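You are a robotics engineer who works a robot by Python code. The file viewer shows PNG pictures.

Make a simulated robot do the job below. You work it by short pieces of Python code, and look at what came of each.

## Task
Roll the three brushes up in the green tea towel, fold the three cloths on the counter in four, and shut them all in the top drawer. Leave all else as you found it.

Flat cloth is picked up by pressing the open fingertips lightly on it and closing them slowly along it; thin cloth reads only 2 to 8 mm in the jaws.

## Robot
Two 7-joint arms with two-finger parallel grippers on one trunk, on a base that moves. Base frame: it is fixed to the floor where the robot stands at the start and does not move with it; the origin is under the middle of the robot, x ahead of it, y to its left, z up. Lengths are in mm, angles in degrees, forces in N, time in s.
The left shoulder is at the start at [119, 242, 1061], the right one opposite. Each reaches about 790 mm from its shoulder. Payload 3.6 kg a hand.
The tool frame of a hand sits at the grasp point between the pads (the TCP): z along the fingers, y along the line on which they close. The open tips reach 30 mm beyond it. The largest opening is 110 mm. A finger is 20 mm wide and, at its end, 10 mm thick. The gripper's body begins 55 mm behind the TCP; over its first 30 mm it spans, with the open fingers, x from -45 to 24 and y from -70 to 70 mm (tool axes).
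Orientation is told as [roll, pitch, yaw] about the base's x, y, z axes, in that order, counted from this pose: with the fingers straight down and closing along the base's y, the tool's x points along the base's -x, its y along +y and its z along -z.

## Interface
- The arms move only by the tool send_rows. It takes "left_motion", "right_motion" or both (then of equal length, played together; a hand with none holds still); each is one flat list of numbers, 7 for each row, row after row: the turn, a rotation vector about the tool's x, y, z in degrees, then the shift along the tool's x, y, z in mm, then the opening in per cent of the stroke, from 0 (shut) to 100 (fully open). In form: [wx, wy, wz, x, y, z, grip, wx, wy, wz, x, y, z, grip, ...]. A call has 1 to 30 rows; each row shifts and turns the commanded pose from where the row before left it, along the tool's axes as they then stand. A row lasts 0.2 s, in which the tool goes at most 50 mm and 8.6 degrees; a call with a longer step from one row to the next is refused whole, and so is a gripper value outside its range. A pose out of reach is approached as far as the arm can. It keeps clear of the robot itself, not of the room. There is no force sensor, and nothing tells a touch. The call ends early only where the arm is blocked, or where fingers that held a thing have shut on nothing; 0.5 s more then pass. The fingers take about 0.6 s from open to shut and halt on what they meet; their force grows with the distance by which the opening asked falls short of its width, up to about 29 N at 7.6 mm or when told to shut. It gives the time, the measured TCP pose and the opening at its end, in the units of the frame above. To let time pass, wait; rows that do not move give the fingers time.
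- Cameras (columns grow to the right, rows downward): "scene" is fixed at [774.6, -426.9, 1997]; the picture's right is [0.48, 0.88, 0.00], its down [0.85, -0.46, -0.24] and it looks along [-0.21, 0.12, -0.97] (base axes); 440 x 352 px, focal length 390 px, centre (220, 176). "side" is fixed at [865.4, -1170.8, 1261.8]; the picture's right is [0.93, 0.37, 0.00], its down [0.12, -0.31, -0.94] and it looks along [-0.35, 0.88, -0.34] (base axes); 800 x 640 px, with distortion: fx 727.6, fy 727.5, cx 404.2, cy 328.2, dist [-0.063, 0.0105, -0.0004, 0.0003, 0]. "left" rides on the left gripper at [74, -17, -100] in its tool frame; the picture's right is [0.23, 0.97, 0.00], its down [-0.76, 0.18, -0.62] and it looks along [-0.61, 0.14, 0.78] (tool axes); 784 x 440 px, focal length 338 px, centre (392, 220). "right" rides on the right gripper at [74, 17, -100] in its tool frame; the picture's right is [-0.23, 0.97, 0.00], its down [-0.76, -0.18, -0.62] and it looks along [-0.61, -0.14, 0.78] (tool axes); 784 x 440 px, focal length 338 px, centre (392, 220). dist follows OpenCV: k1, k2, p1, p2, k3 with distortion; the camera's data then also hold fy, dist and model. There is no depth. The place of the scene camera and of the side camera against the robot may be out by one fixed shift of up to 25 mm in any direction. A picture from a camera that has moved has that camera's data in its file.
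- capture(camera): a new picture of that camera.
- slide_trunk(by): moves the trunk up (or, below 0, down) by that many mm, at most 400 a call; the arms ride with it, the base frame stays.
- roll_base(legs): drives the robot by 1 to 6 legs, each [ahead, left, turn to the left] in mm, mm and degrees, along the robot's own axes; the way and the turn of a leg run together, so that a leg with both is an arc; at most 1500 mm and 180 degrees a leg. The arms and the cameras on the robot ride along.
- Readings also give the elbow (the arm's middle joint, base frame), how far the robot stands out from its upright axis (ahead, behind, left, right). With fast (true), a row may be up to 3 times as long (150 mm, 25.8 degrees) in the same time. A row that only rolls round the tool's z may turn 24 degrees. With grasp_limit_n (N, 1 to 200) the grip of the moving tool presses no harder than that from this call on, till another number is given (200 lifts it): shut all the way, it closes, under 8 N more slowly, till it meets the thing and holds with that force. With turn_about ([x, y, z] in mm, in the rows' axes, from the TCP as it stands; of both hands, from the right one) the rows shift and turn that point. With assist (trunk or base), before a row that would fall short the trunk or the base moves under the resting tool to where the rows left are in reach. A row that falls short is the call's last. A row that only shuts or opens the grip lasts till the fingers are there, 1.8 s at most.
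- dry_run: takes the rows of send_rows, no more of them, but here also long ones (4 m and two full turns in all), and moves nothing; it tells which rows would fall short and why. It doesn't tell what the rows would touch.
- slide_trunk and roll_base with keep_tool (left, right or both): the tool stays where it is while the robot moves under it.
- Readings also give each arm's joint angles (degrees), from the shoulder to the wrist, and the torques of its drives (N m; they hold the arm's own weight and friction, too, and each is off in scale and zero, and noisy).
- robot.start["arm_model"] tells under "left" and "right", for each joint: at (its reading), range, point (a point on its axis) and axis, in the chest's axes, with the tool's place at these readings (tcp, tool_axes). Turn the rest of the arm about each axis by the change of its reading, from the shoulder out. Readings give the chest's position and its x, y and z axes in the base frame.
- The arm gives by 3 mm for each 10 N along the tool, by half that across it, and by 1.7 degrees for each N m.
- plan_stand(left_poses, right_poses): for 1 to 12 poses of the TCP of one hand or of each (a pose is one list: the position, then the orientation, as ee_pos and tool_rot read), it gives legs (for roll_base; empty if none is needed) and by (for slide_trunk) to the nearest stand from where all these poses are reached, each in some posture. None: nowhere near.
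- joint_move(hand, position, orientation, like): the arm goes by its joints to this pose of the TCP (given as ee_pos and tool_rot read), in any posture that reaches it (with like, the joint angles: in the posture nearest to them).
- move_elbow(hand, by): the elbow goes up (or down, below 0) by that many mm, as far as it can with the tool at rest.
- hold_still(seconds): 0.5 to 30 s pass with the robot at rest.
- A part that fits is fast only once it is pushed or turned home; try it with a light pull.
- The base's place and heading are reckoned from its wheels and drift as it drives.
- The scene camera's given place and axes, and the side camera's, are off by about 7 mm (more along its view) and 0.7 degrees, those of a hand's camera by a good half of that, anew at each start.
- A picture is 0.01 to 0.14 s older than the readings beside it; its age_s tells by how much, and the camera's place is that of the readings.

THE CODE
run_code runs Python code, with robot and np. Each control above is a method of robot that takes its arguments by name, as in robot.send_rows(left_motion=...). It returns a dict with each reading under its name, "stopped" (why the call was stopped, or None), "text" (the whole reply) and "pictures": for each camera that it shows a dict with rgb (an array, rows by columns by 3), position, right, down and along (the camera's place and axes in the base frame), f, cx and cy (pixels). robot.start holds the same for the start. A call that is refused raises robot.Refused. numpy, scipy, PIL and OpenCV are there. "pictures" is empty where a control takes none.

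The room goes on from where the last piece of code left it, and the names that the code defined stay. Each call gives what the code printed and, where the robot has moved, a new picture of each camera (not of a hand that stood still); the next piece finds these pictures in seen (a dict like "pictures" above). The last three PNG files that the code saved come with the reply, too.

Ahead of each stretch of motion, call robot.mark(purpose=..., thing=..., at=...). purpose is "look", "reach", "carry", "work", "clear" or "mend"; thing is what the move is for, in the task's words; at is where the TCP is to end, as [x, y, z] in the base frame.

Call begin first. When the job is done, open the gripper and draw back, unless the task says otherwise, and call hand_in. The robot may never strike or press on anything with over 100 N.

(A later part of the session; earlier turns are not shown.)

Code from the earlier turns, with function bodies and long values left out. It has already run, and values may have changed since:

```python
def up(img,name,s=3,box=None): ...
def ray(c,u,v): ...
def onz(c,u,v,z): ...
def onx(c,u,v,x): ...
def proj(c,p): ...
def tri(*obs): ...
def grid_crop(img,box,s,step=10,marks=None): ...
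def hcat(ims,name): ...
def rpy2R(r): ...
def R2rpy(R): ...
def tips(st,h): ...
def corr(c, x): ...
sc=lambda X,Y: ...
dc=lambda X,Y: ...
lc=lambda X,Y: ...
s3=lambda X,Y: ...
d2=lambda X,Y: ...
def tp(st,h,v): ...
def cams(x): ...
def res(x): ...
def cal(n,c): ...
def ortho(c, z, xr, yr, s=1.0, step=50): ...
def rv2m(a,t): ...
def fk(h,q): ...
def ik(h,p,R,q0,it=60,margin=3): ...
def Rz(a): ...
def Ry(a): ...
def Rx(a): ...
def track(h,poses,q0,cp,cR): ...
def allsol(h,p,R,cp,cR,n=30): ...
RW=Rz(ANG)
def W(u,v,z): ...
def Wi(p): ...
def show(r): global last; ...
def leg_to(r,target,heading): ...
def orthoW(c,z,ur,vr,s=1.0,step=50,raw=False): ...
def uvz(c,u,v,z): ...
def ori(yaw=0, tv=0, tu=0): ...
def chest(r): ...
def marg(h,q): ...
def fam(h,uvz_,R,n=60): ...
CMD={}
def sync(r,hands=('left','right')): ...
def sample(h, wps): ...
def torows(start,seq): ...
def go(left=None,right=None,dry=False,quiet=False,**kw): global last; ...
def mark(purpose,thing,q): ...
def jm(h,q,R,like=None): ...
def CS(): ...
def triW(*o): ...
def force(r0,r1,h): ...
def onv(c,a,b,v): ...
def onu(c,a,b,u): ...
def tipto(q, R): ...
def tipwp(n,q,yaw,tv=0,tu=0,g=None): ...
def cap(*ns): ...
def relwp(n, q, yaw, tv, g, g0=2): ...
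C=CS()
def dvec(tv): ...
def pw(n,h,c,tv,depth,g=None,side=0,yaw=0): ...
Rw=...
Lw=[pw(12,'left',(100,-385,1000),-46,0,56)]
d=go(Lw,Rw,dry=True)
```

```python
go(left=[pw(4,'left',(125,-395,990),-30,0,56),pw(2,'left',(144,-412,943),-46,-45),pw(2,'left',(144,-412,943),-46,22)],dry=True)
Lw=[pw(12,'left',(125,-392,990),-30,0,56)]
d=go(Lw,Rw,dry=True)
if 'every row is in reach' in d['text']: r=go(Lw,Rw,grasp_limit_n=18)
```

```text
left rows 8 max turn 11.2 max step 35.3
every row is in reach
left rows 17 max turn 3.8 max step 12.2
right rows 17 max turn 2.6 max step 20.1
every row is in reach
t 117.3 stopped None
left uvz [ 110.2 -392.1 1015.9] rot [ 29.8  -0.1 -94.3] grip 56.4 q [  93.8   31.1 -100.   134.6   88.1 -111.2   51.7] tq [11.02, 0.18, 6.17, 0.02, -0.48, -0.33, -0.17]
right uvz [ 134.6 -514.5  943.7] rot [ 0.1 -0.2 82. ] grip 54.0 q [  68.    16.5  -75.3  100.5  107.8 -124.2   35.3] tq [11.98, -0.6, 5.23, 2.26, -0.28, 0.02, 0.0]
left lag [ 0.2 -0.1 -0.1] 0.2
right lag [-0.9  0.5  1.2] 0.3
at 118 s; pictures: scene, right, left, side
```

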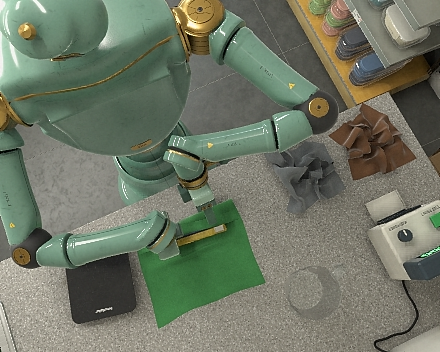

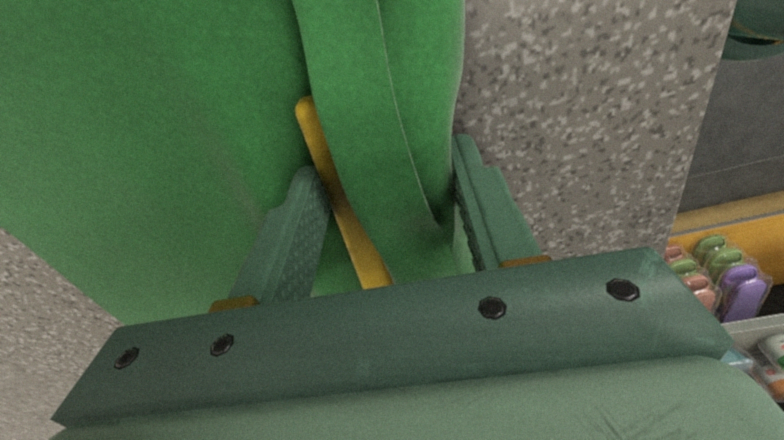

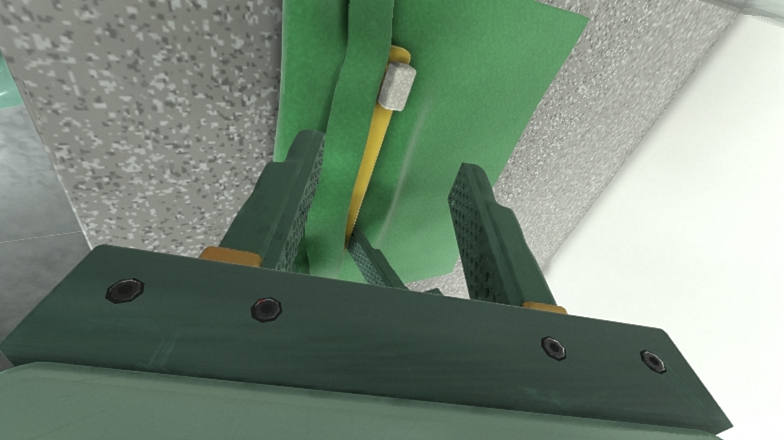

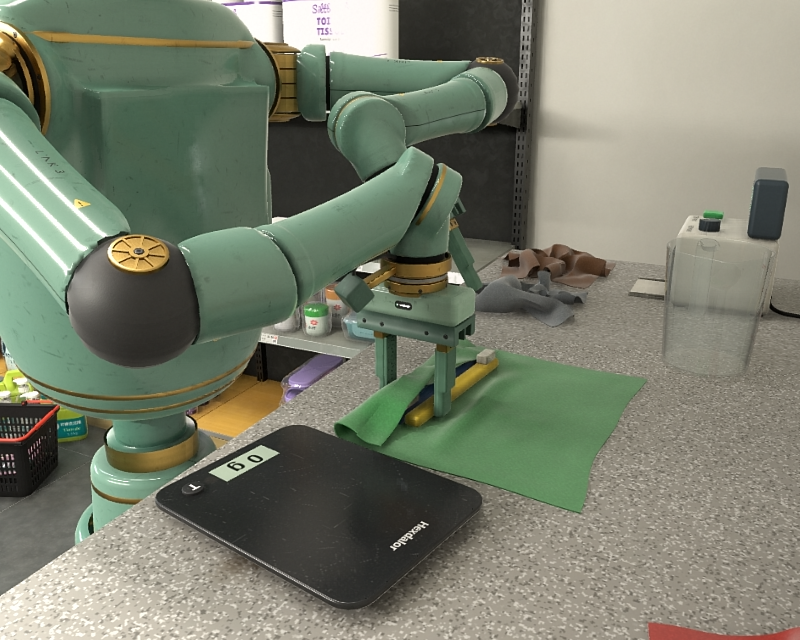

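```python
mark('work','green tea towel',(163,-515,965))
Rw=[pw(3,'right',(137,-515,930),14,4,40,yaw=-3),pw(3,'right',(141,-515,940),30,4,40,yaw=-1.5),pw(3,'right',(144,-515,946),44,4,40)]
d=go(None,Rw,dry=True)
if 'every row is in reach' in d['text']: r=go(None,Rw)
C=cap('left','side');hcat([grid_crop(C['left']['rgb'],(260,0,520,300),2.6,20),grid_crop(C['side']['rgb'],(320,300,540,460),4,20)],'b.png')
```

```text
right rows 9 max turn 5.4 max step 5.9
every row is in reach
t 121.1 stopped None
left uvz [ 110.7 -391.9 1015.7] rot [ 29.7  -0.1 -94.3] grip 56.4 q [  94.1   31.1  -99.9  134.7   88.4 -111.3   51.9] tq [11.5, 0.91, 6.08, 0.06, -0.39, -0.29, -0.26]
right uvz [ 161.8 -513.5  964.1] rot [42.8  0.  85.6] grip 53.2 q [  76.8    0.8  -77.5   48.6  164.  -152.1   26.4] tq [16.2, -1.38, 4.57, 2.75, 0.81, 0.31, -0.05]
right lag [-0.3  1.5 -0.6] 1.2
at 122 s; pictures: scene, right, side, b.png
```

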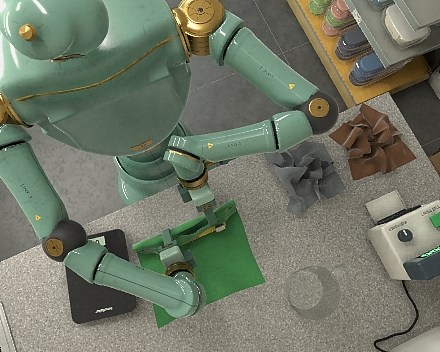

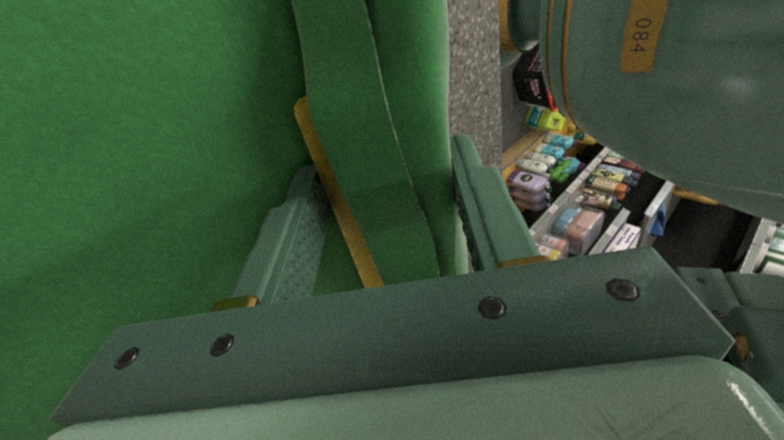

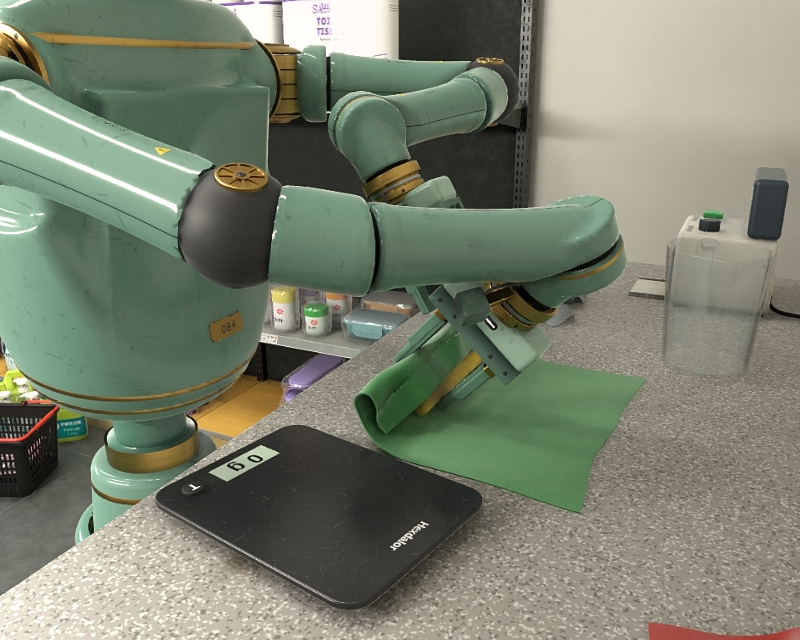

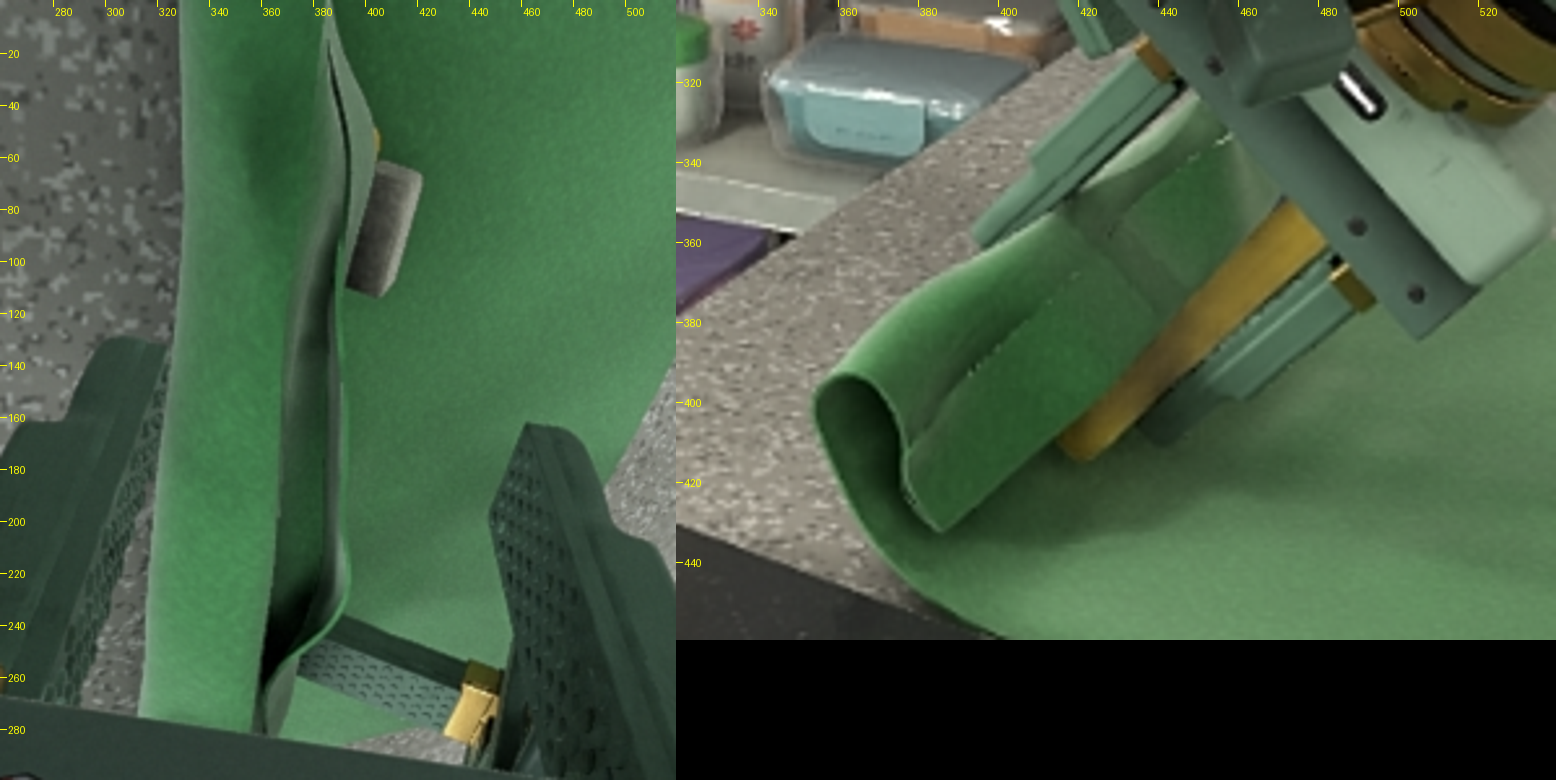

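```python
def platepts(c,phi,pts):
    a=np.radians(phi);e1=np.array([np.cos(a),0,-np.sin(a)]);e2=np.array([np.sin(a),0,np.cos(a)])
    return np.array([W(*(np.array([c[0],v,c[1]])+e1*x+e2*y)) for x,y,v in pts])
head=[(x,16.5,v) for x in(11,25) for v in(-397,-371)]
edge_=[(-28,y,v) for y in(-7,7) for v in range(-340,-520,-20)]
C=CS()
pp=platepts((140,943),43,head+edge_)
hcat([grid_crop(C['left']['rgb'],(260,0,520,300),3,20,marks=proj(C['left'],pp)),grid_crop(C['scene']['rgb'],(180,195,250,265),10,10,marks=proj(C['scene'],pp))],'b.png')
cl=cap('left')['left']
hcat([grid_crop(cl['rgb'],(260,0,520,300),3,20,marks=proj(cl,pp)),grid_crop(C['scene']['rgb'],(180,195,250,265),10,10,marks=proj(C['scene'],pp))],'b.png')
print(onv(cl,421,67,-371),onv(cl,406,113,-397))
```

```text
[ 176.6 -371.   925.5] [ 171.6 -397.   929.5]
at 124 s; pictures: b.png
```

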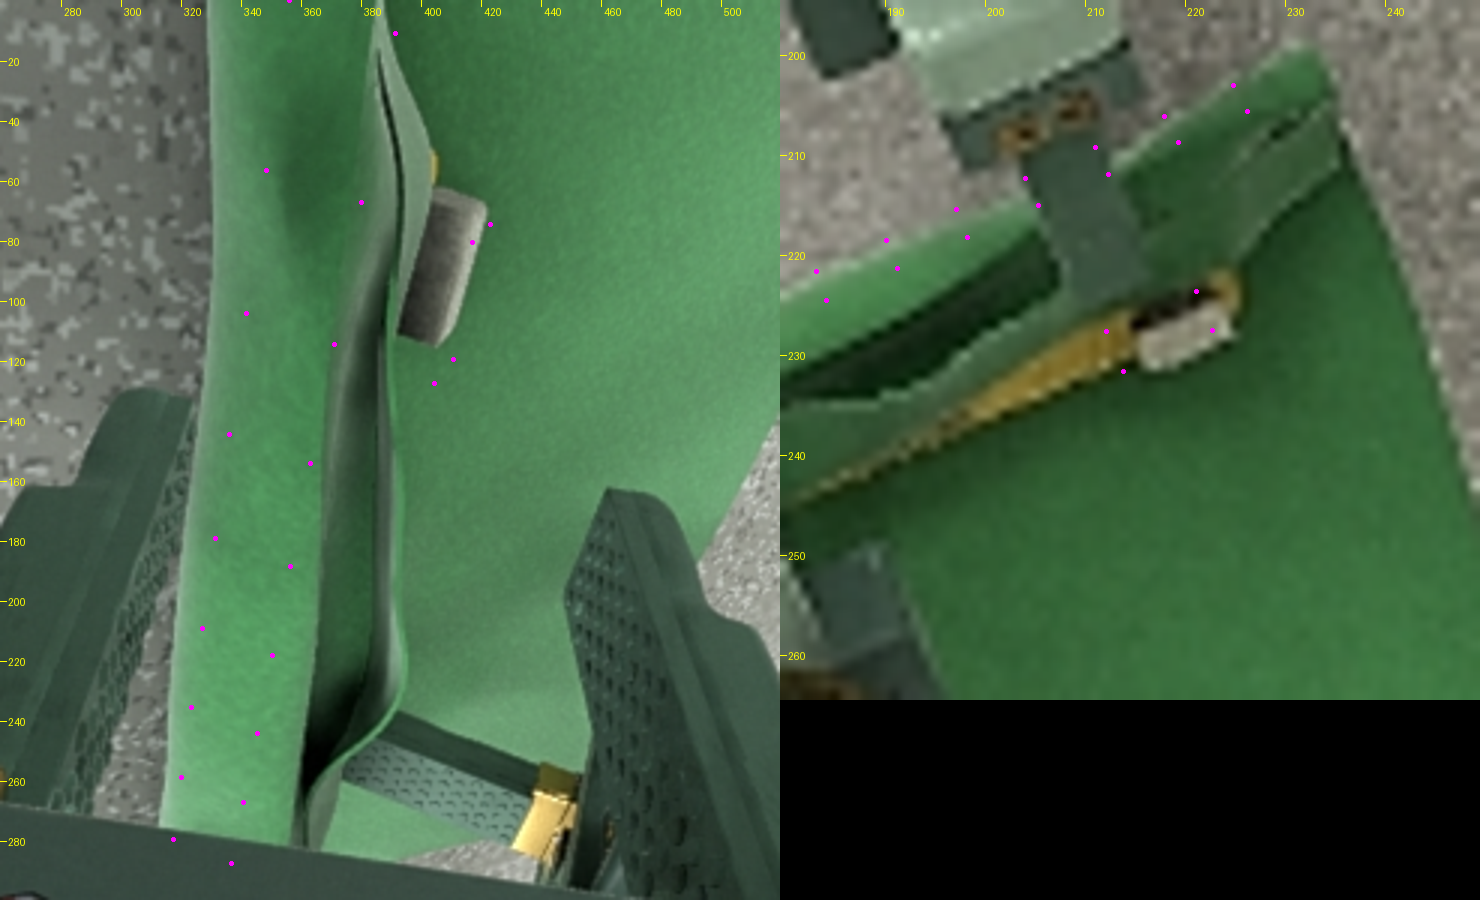

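```python
cB=(140,-412,943)
mark('work','green tea towel',(133,-412,950))
Lw=[pw(5,'left',cB,-46,-45,42,side=-1),pw(3,'left',cB,-47,-15,37,side=-.5),pw(4,'left',cB,-47,20,26,side=2),pw(3,'left',cB,-47,20,3,side=1),(2,None,None,0)]
d=go(Lw,dry=True)
if 'every row is in reach' in d['text']: r=go(Lw,grasp_limit_n=18)
```

```text
left rows 17 max turn 3.2 max step 11.1
every row is in reach
t 130.2 stopped None
left uvz [ 133.1 -412.1  950.2] rot [ 46.6   0.1 -94.7] grip 14.6 q [  86.2   23.1 -114.7  128.2   59.1 -114.2   63. ] tq [12.93, 0.33, 6.94, 0.66, -1.2, -1.04, 0.04]
right uvz [ 161.9 -513.8  964.7] rot [42.6  0.  85.5] grip 53.2 q [  76.6    0.7  -77.4   48.5  163.4 -151.9   26.1] tq [15.04, -0.43, 4.25, 3.07, 0.61, 0.15, -0.05]
left lag [-0.2 -0.1 -0.4] 0.6
at 130 s; pictures: scene, left, side
```

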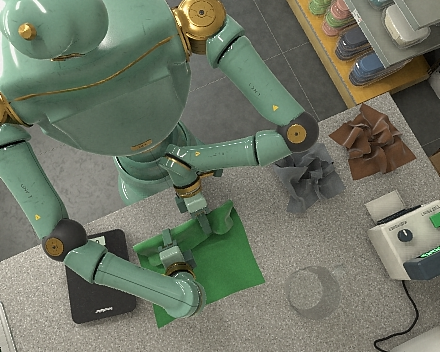

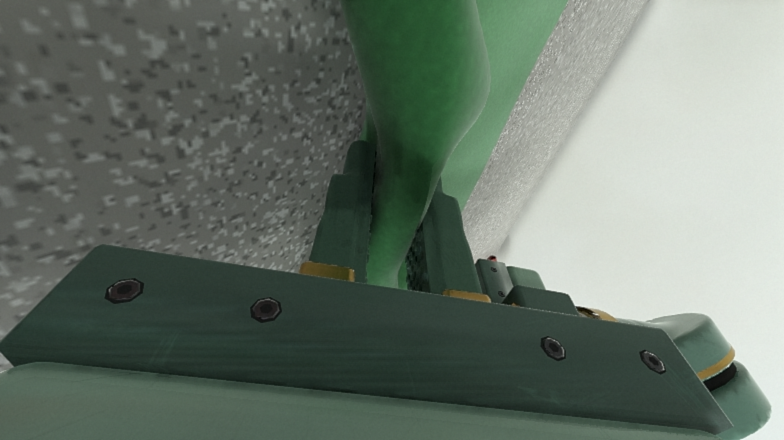

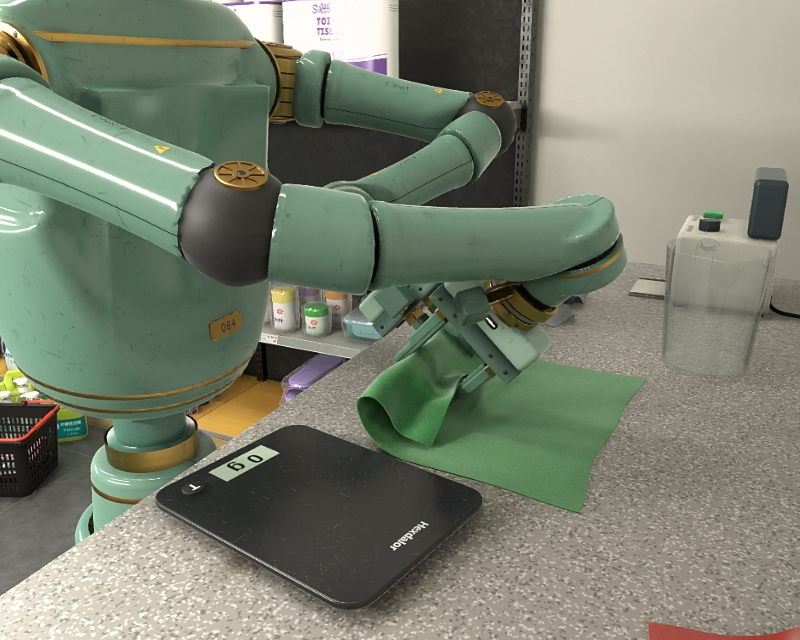

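```python
cA=(144,-515,946)
mark('work','green tea towel',(147,-412,953))
Rw=[pw(2,'right',cA,43,4,72,side=-7),pw(4,'right',(144,-520,946),40,-40,76,side=-7),pw(4,'right',(160,-552,1005),18,0,78),pw(9,'right',(128,-550,998),-32,0,80)]
Lw=[(6,None,None,0)]+[pw(n,'left',(140,-412,z),t,20,0,side=1) for n,z,t in((2,944,-37),(3,946,-14),(3,947,10),(3,946,32),(2,946,43))]
d=go(Lw,Rw,dry=True)
if 'every row is in reach' in d['text']: r=go(Lw,Rw)
```

```text
left rows 19 max turn 8.0 max step 1.8
right rows 19 max turn 5.6 max step 13.9
right hand would fall short: row 5 (row 5: joint 5 at its end (1 is at the shoulder); short by 12.0 mm and 0.0 degrees; another posture of the arm reaches the last pose; with assist the robot looks for a place from which the rows are in reach)
at 130 s; pictures: scene, side
```

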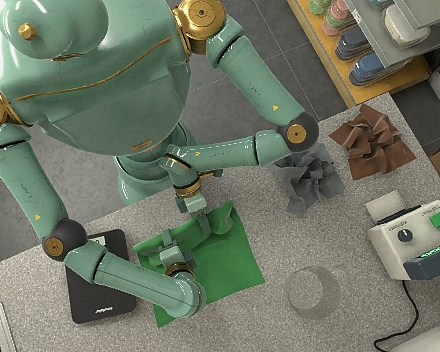

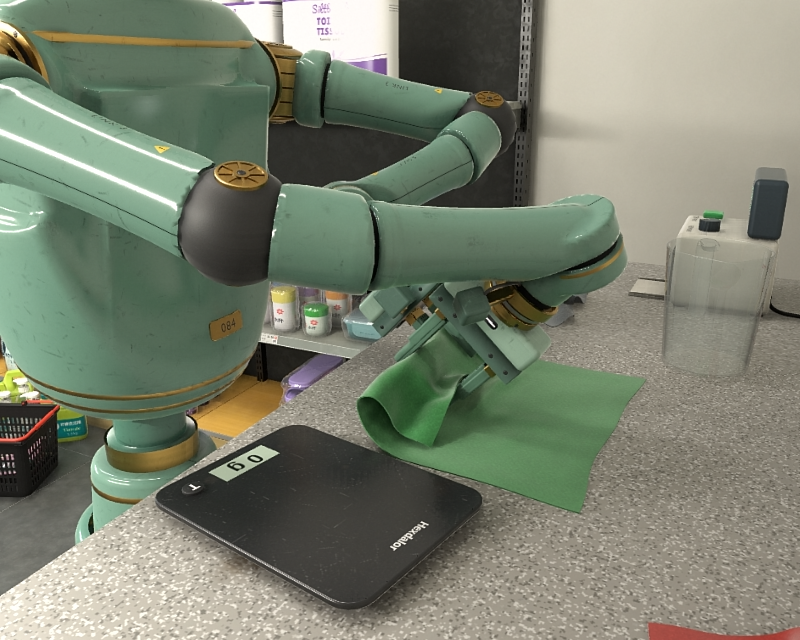

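```python
Rw=[pw(2,'right',cA,43,4,72,side=-7),pw(3,'right',(153,-518,966),29,0,76),pw(4,'right',(166,-548,1002),10,0,78),pw(9,'right',(128,-550,998),-32,0,80)]
d=go(Lw,Rw,dry=True)
if 'every row is in reach' in d['text']: r=go(Lw,Rw)
```

```text
left rows 19 max turn 8.0 max step 1.8
right rows 19 max turn 4.8 max step 15.2
every row is in reach
t 134.6 stopped None
left uvz [ 148.2 -411.3  952.1] rot [-42.9  -0.3 -94.4] grip 14.3 q [  82.8   11.4  -95.1   61.1  163.7 -131.9    9.6] tq [15.58, -0.37, 5.91, 0.46, 0.5, 0.22, -0.15]
right uvz [ 110.1 -548.7 1021.9] rot [-33.2  -0.2  85.6] grip 79.4 q [  76.2   24.5  -83.8  132.7   93.1 -136.8   59.4] tq [10.98, 0.49, 5.82, 1.89, -0.52, -0.28, -0.02]
left lag [ 0.7  0.7 -0.5] 0.3
right lag [-2.   1.3 -1.5] 1.2
at 135 s; pictures: scene, right, left, side
```

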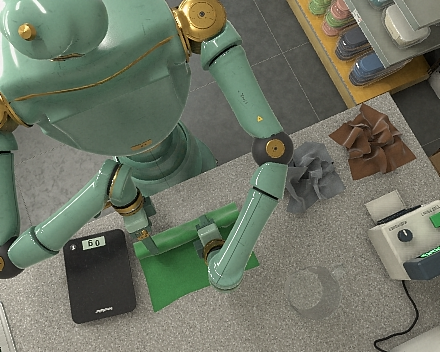

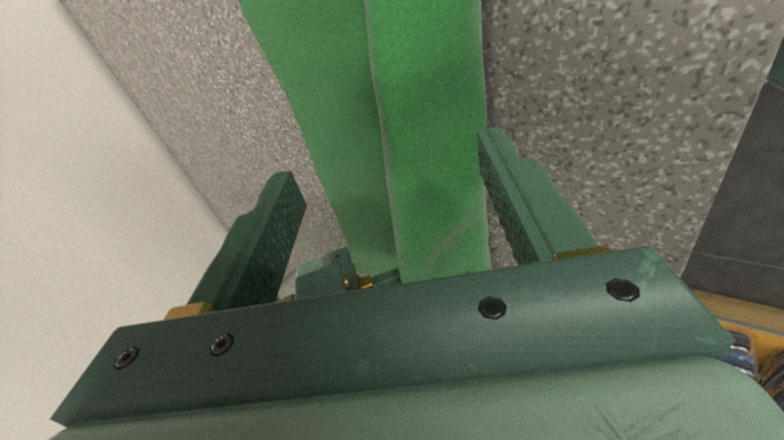

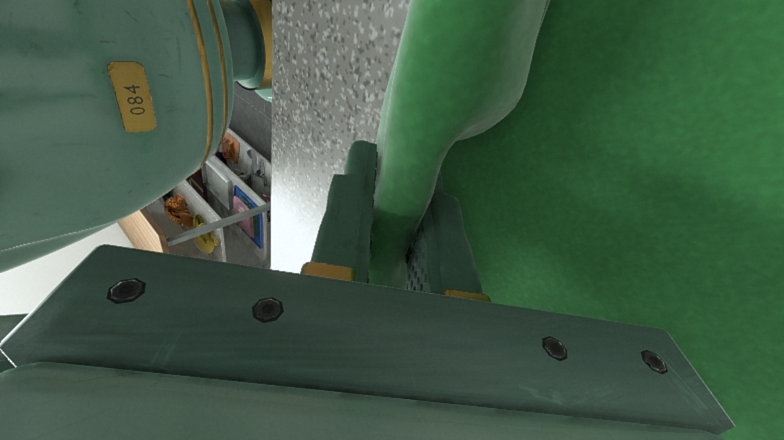

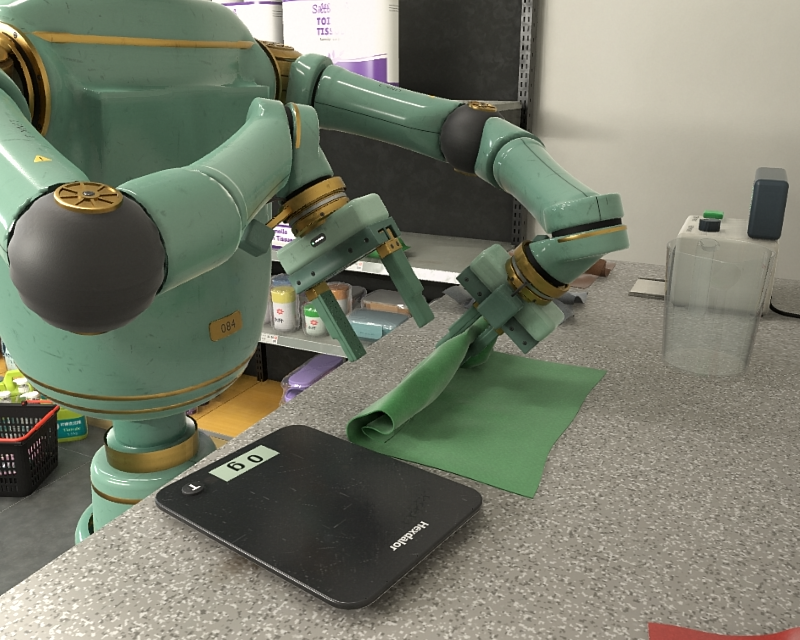

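```python
def resync(r,h,bias=(0,0,0)):
    CMD[h]=(np.array(r[h+'_ee_pos'])-RW@np.array(bias,float),rpy2R(r[h+'_tool_rot']),CMD[h][2])
resync(r,'right',(-.6,.5,.6))
C=CS()
ed=[(x,y,v) for x in(-28,28) for y in(-6,6) for v in range(-440,-580,-20)]
pp=platepts((144,949),133,ed);pp2=platepts((140,946),133,ed)
hcat([grid_crop(C['right']['rgb'],(280,0,560,300),2.6,20,marks=proj(C['right'],pp)),grid_crop(C['side']['rgb'],(330,310,520,470),5,20,marks=proj(C['side'],pp2))],'b.png')
orthoW(C['scene'],935,(30,330),(-680,-290),2.5).save('a.png')
```

```text
at 135 s; pictures: b.png, a.png
```

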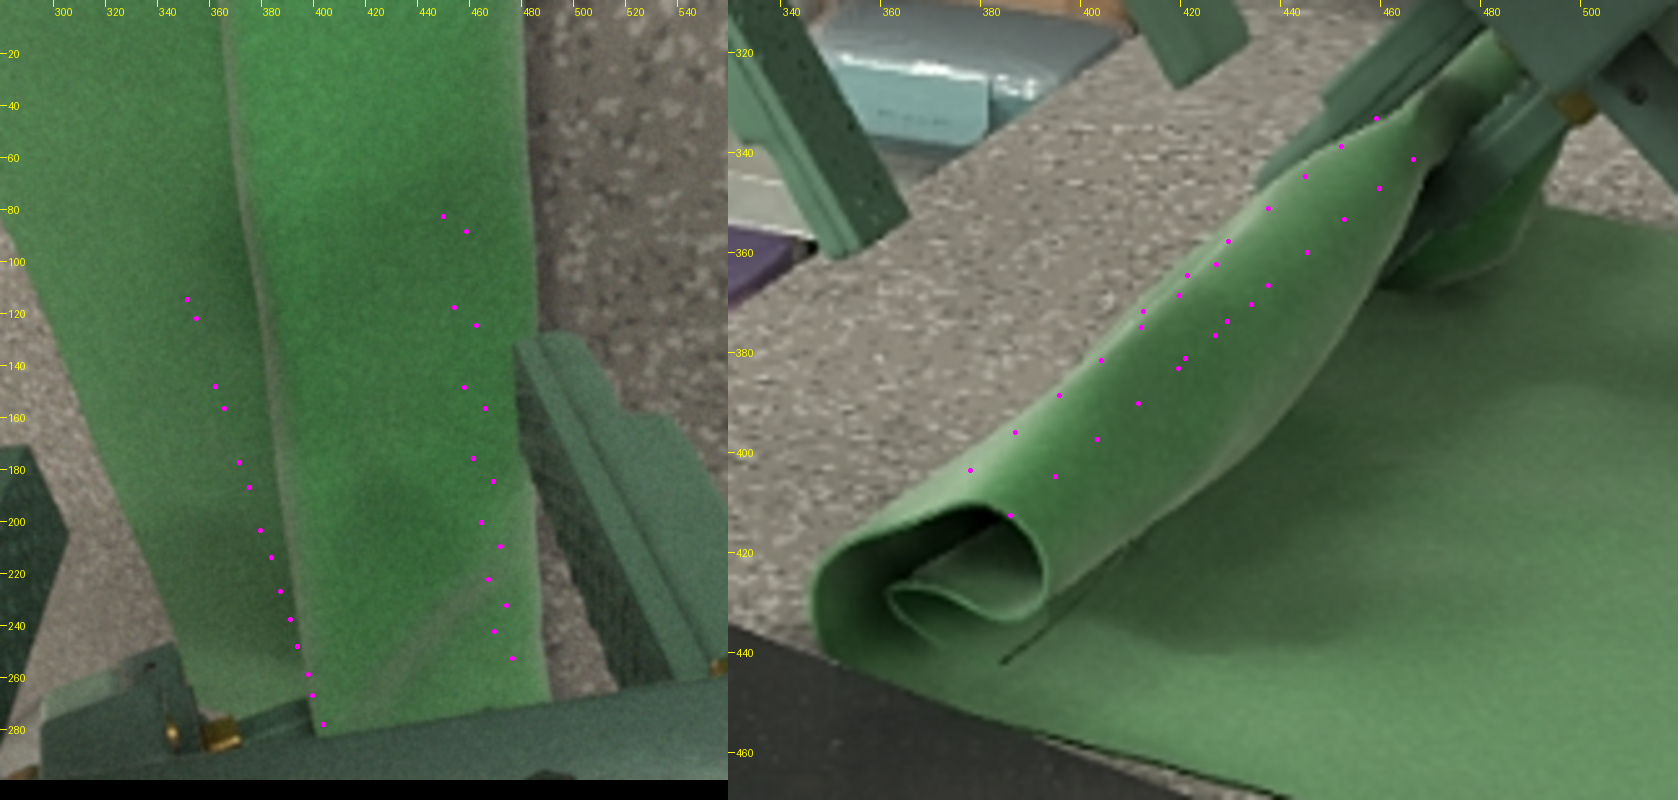

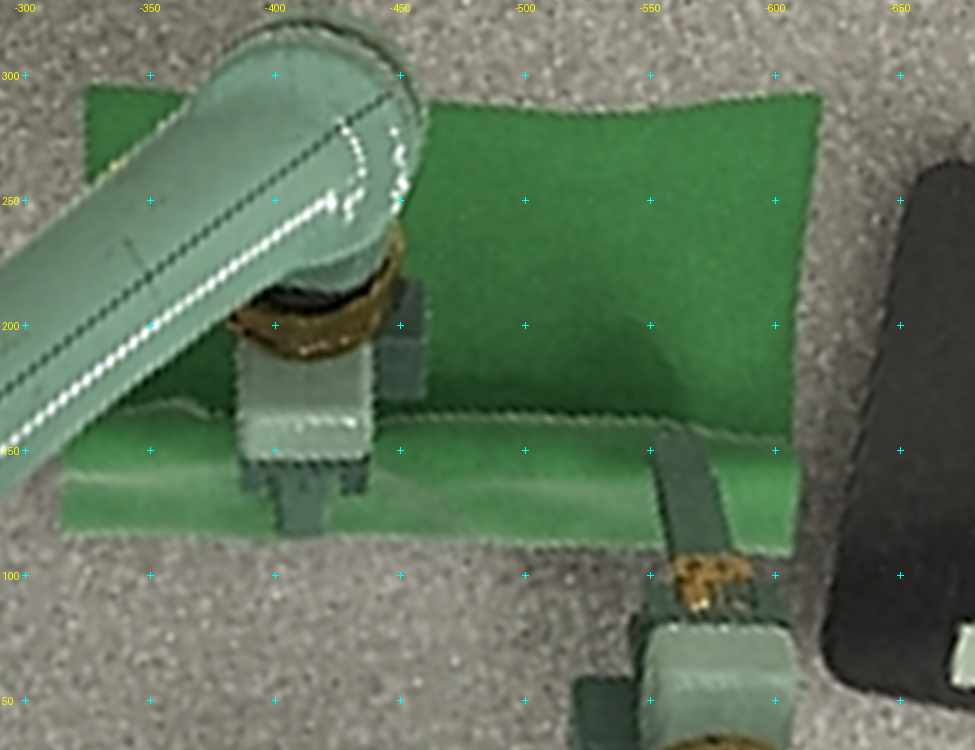

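```python
cA=(139,-515,950)
mark('work','green tea towel',(124,-515,964))
Rw=[pw(5,'right',cA,-46,-26,80,side=3),pw(4,'right',cA,-47,9,79,side=2.5),pw(4,'right',(140,-515,951),-47,9,48),(2,None,None,40)]
Lw=[pw(4,'left',(139,-412,954),42,20,0,side=1)]
d=go(Lw,Rw,dry=True)
if 'every row is in reach' in d['text']: r=go(Lw,Rw,grasp_limit_n=24)
```

```text
left rows 15 max turn 0.3 max step 2.6
right rows 15 max turn 2.6 max step 11.8
every row is in reach
t 139.1 stopped None
left uvz [ 146.6 -412.   960.6] rot [-41.9   0.1 -94.2] grip 14.3 q [  84.    12.3  -95.    63.8  163.2 -130.8   10.9] tq [16.04, -0.05, 5.97, -0.22, 0.73, 0.13, -0.13]
right uvz [ 124.5 -515.   965.5] rot [-47.1   0.2  85.7] grip 56.4 q [  71.6   17.8  -98.2  125.    64.5 -131.8   60.3] tq [11.07, -0.48, 6.0, 3.51, -0.8, -0.52, 0.14]
left lag [ 0.1 -0.  -0.2] 0.2
right lag [-0.2 -0.   0.2] 0.2
at 139 s; pictures: scene, right, left, side
```

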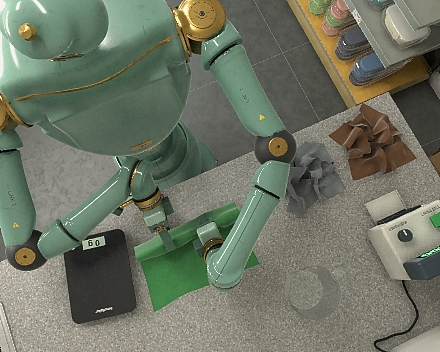

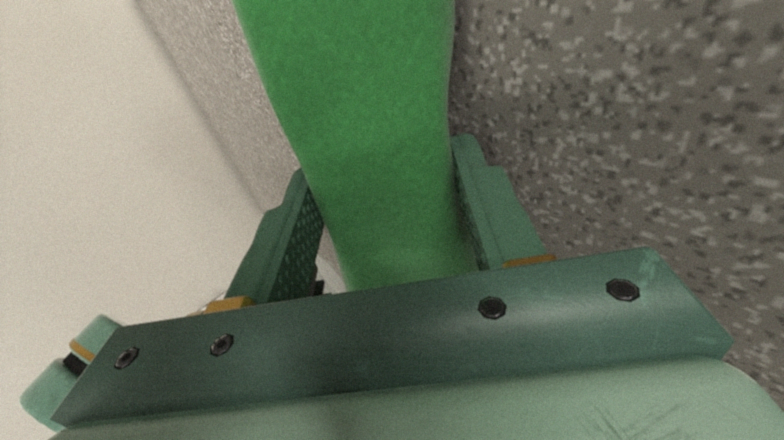

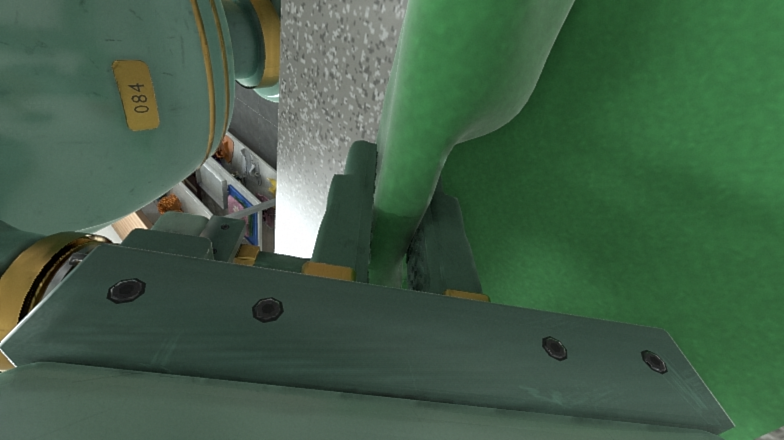

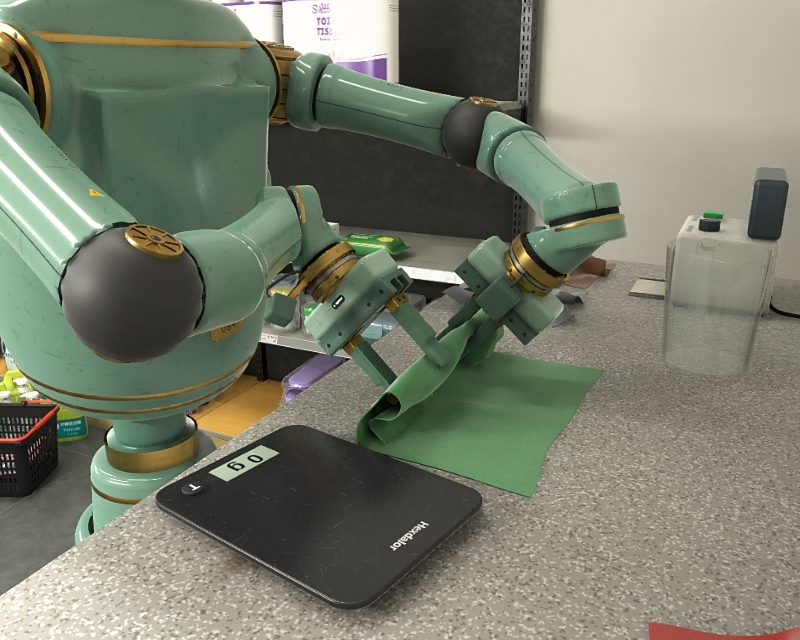

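```python
mark('work','green tea towel',(157,-515,964))
cB=(139,-412,954)
Lw=[pw(2,'left',cB,42,20,50,side=-5),pw(3,'left',(142,-411,958),33,0,54),pw(3,'left',(160,-402,993),15,0,56),pw(4,'left',(150,-378,1005),-8,0,56),pw(7,'left',(125,-390,998),-30,0,56)]
Rw=[(7,None,None,40)]+[pw(n,'right',(u,-515,z),t,9,40) for n,u,z,t in((2,140,949,-37),(3,141,940,-14),(2,142,937,2),(3,142,943,26),(3,142,949,42))]
d=go(Lw,Rw,dry=True)
if 'every row is in reach' in d['text']: r=go(Lw,Rw)
```

```text
left rows 20 max turn 6.0 max step 15.6
right rows 20 max turn 8.0 max step 3.7
every row is in reach
STOPPED stopped in row 3 (right hand): the held thing left the tool; the commanded pose is now the measured one t: 141.5
left_ee_pos: [635.9, -421.9, 965.6]
left_tool_rot: [-41.1, -0.1, -94.2]
left_grip_width: 51.0
left_joint angles: [84.4, 13.5, -94.6, 66.7, 162.4, -129.6, 11.7]
left_joint torques: [14.95, 0.05, 6.22, -0.05, 0.5, 0.11, -0.18]
left_elbow: [588.1, -204.8, 1168.9]
right_ee_pos: [609.6, -522.8, 965.9]
right_tool_rot: [-47.1, 0.1, 85.6]
right_grip_width: 40.5
right_joint angles: [71.6, 17.7, -98.1, 125.1, 64.7, -132.1, 60.6]
right_joint torques: [10.98, -0.91, 6.09, 3.7, -0.75, -0.55, 0.02]
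right_elbow: [517.8, -797.0, 1103.1]
left joints allow a turn about the tool's z of: [200.0, -160.0]
right joints allow a turn about the tool's z of: [190.0, -260.0]
trunk travel left (down, up): [-350.0, 414.0]
robot x, y, heading: [206.9, -464.2, -4.1]
stands out: [600.0, 280.0, 360.0, 370.0]
chest position: [245.6, -466.9, 1236.1]
chest axes: [[0.9915, -0.0734, -0.1071], [0.0739, 0.9973, 0.0001], [0.1068, -0.008, 0.9942]]
stopped in row 3 (right hand): the held thing left the tool; the commanded pose is now the measured one
t 141.5 stopped stopped in row 3 (right hand): the held thing left the tool; the commanded pose is now the measured one
left uvz [ 142.8 -412.4  965.6] rot [-41.1  -0.1 -94.2] grip 51.0 q [  84.4   13.5  -94.6   66.7  162.4 -129.6   11.7] tq [14.95, 0.05, 6.22, -0.05, 0.5, 0.11, -0.18]
right uvz [ 124.1 -515.   965.9] rot [-47.1   0.1  85.6] grip 40.5 q [  71.6   17.7  -98.1  125.1   64.7 -132.1   60.6] tq [10.98, -0.91, 6.09, 3.7, -0.75, -0.55, 0.02]
left lag [0. 0. 0.] 0.0
right lag [0. 0. 0.] 0.0
at 142 s; pictures: scene, right, left, side
```

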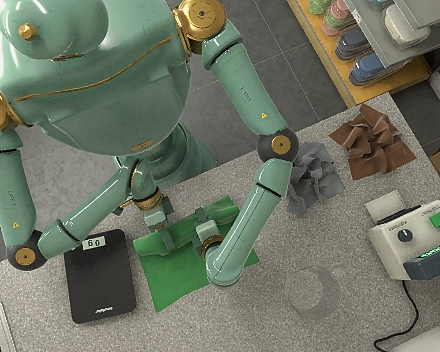

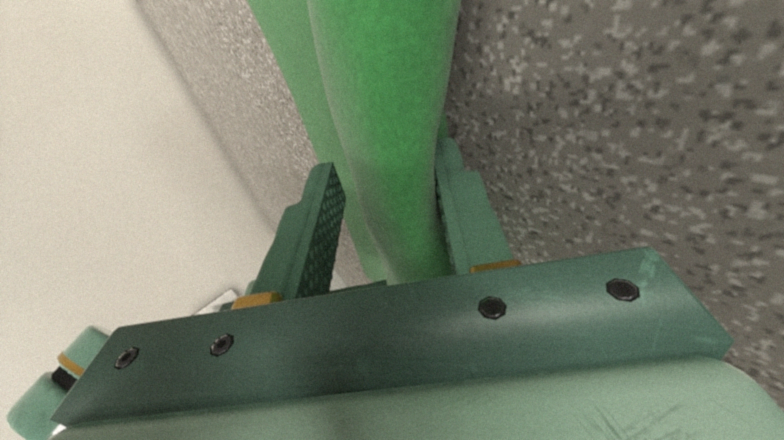

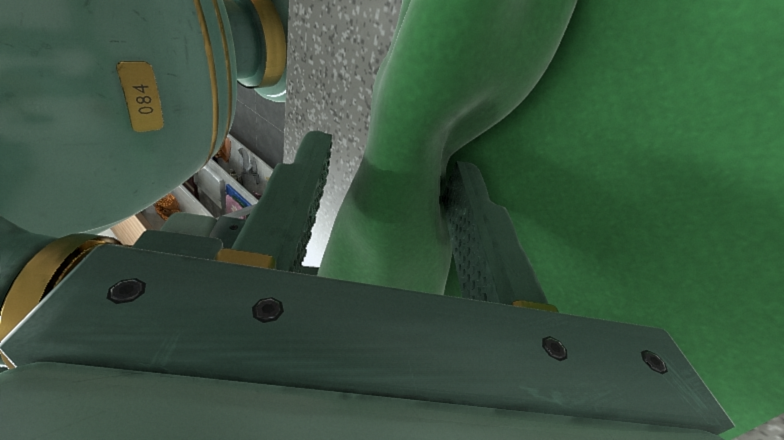

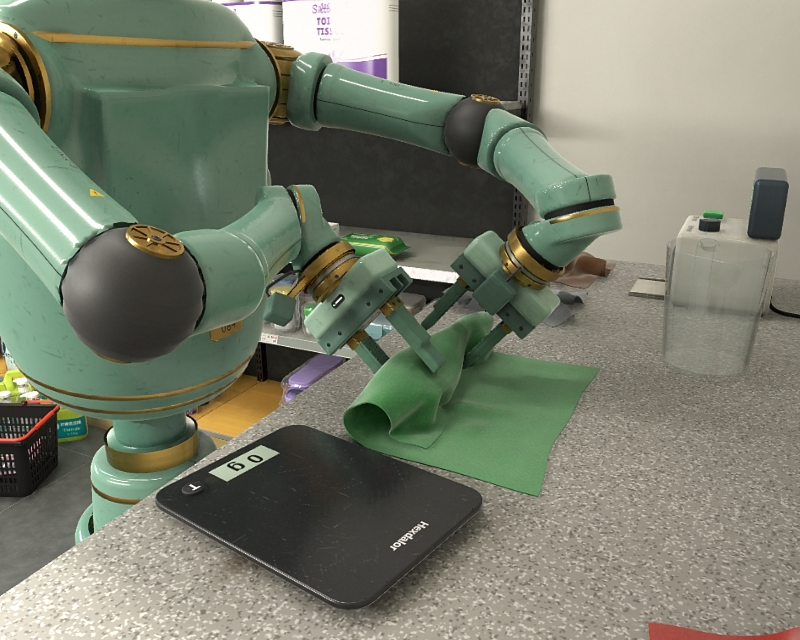

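```python
C=CS()
grid_crop(C['side']['rgb'],(330,290,530,470),7,20).save('b.png')
orthoW(C['scene'],935,(30,330),(-680,-290),3).save('a.png')
hcat([grid_crop(C['right']['rgb'],(240,0,520,300),2.6,20),grid_crop(C['left']['rgb'],(280,0,600,300),2.6,20)],'c.png')
```

```text
at 142 s; pictures: b.png, a.png, c.png
```

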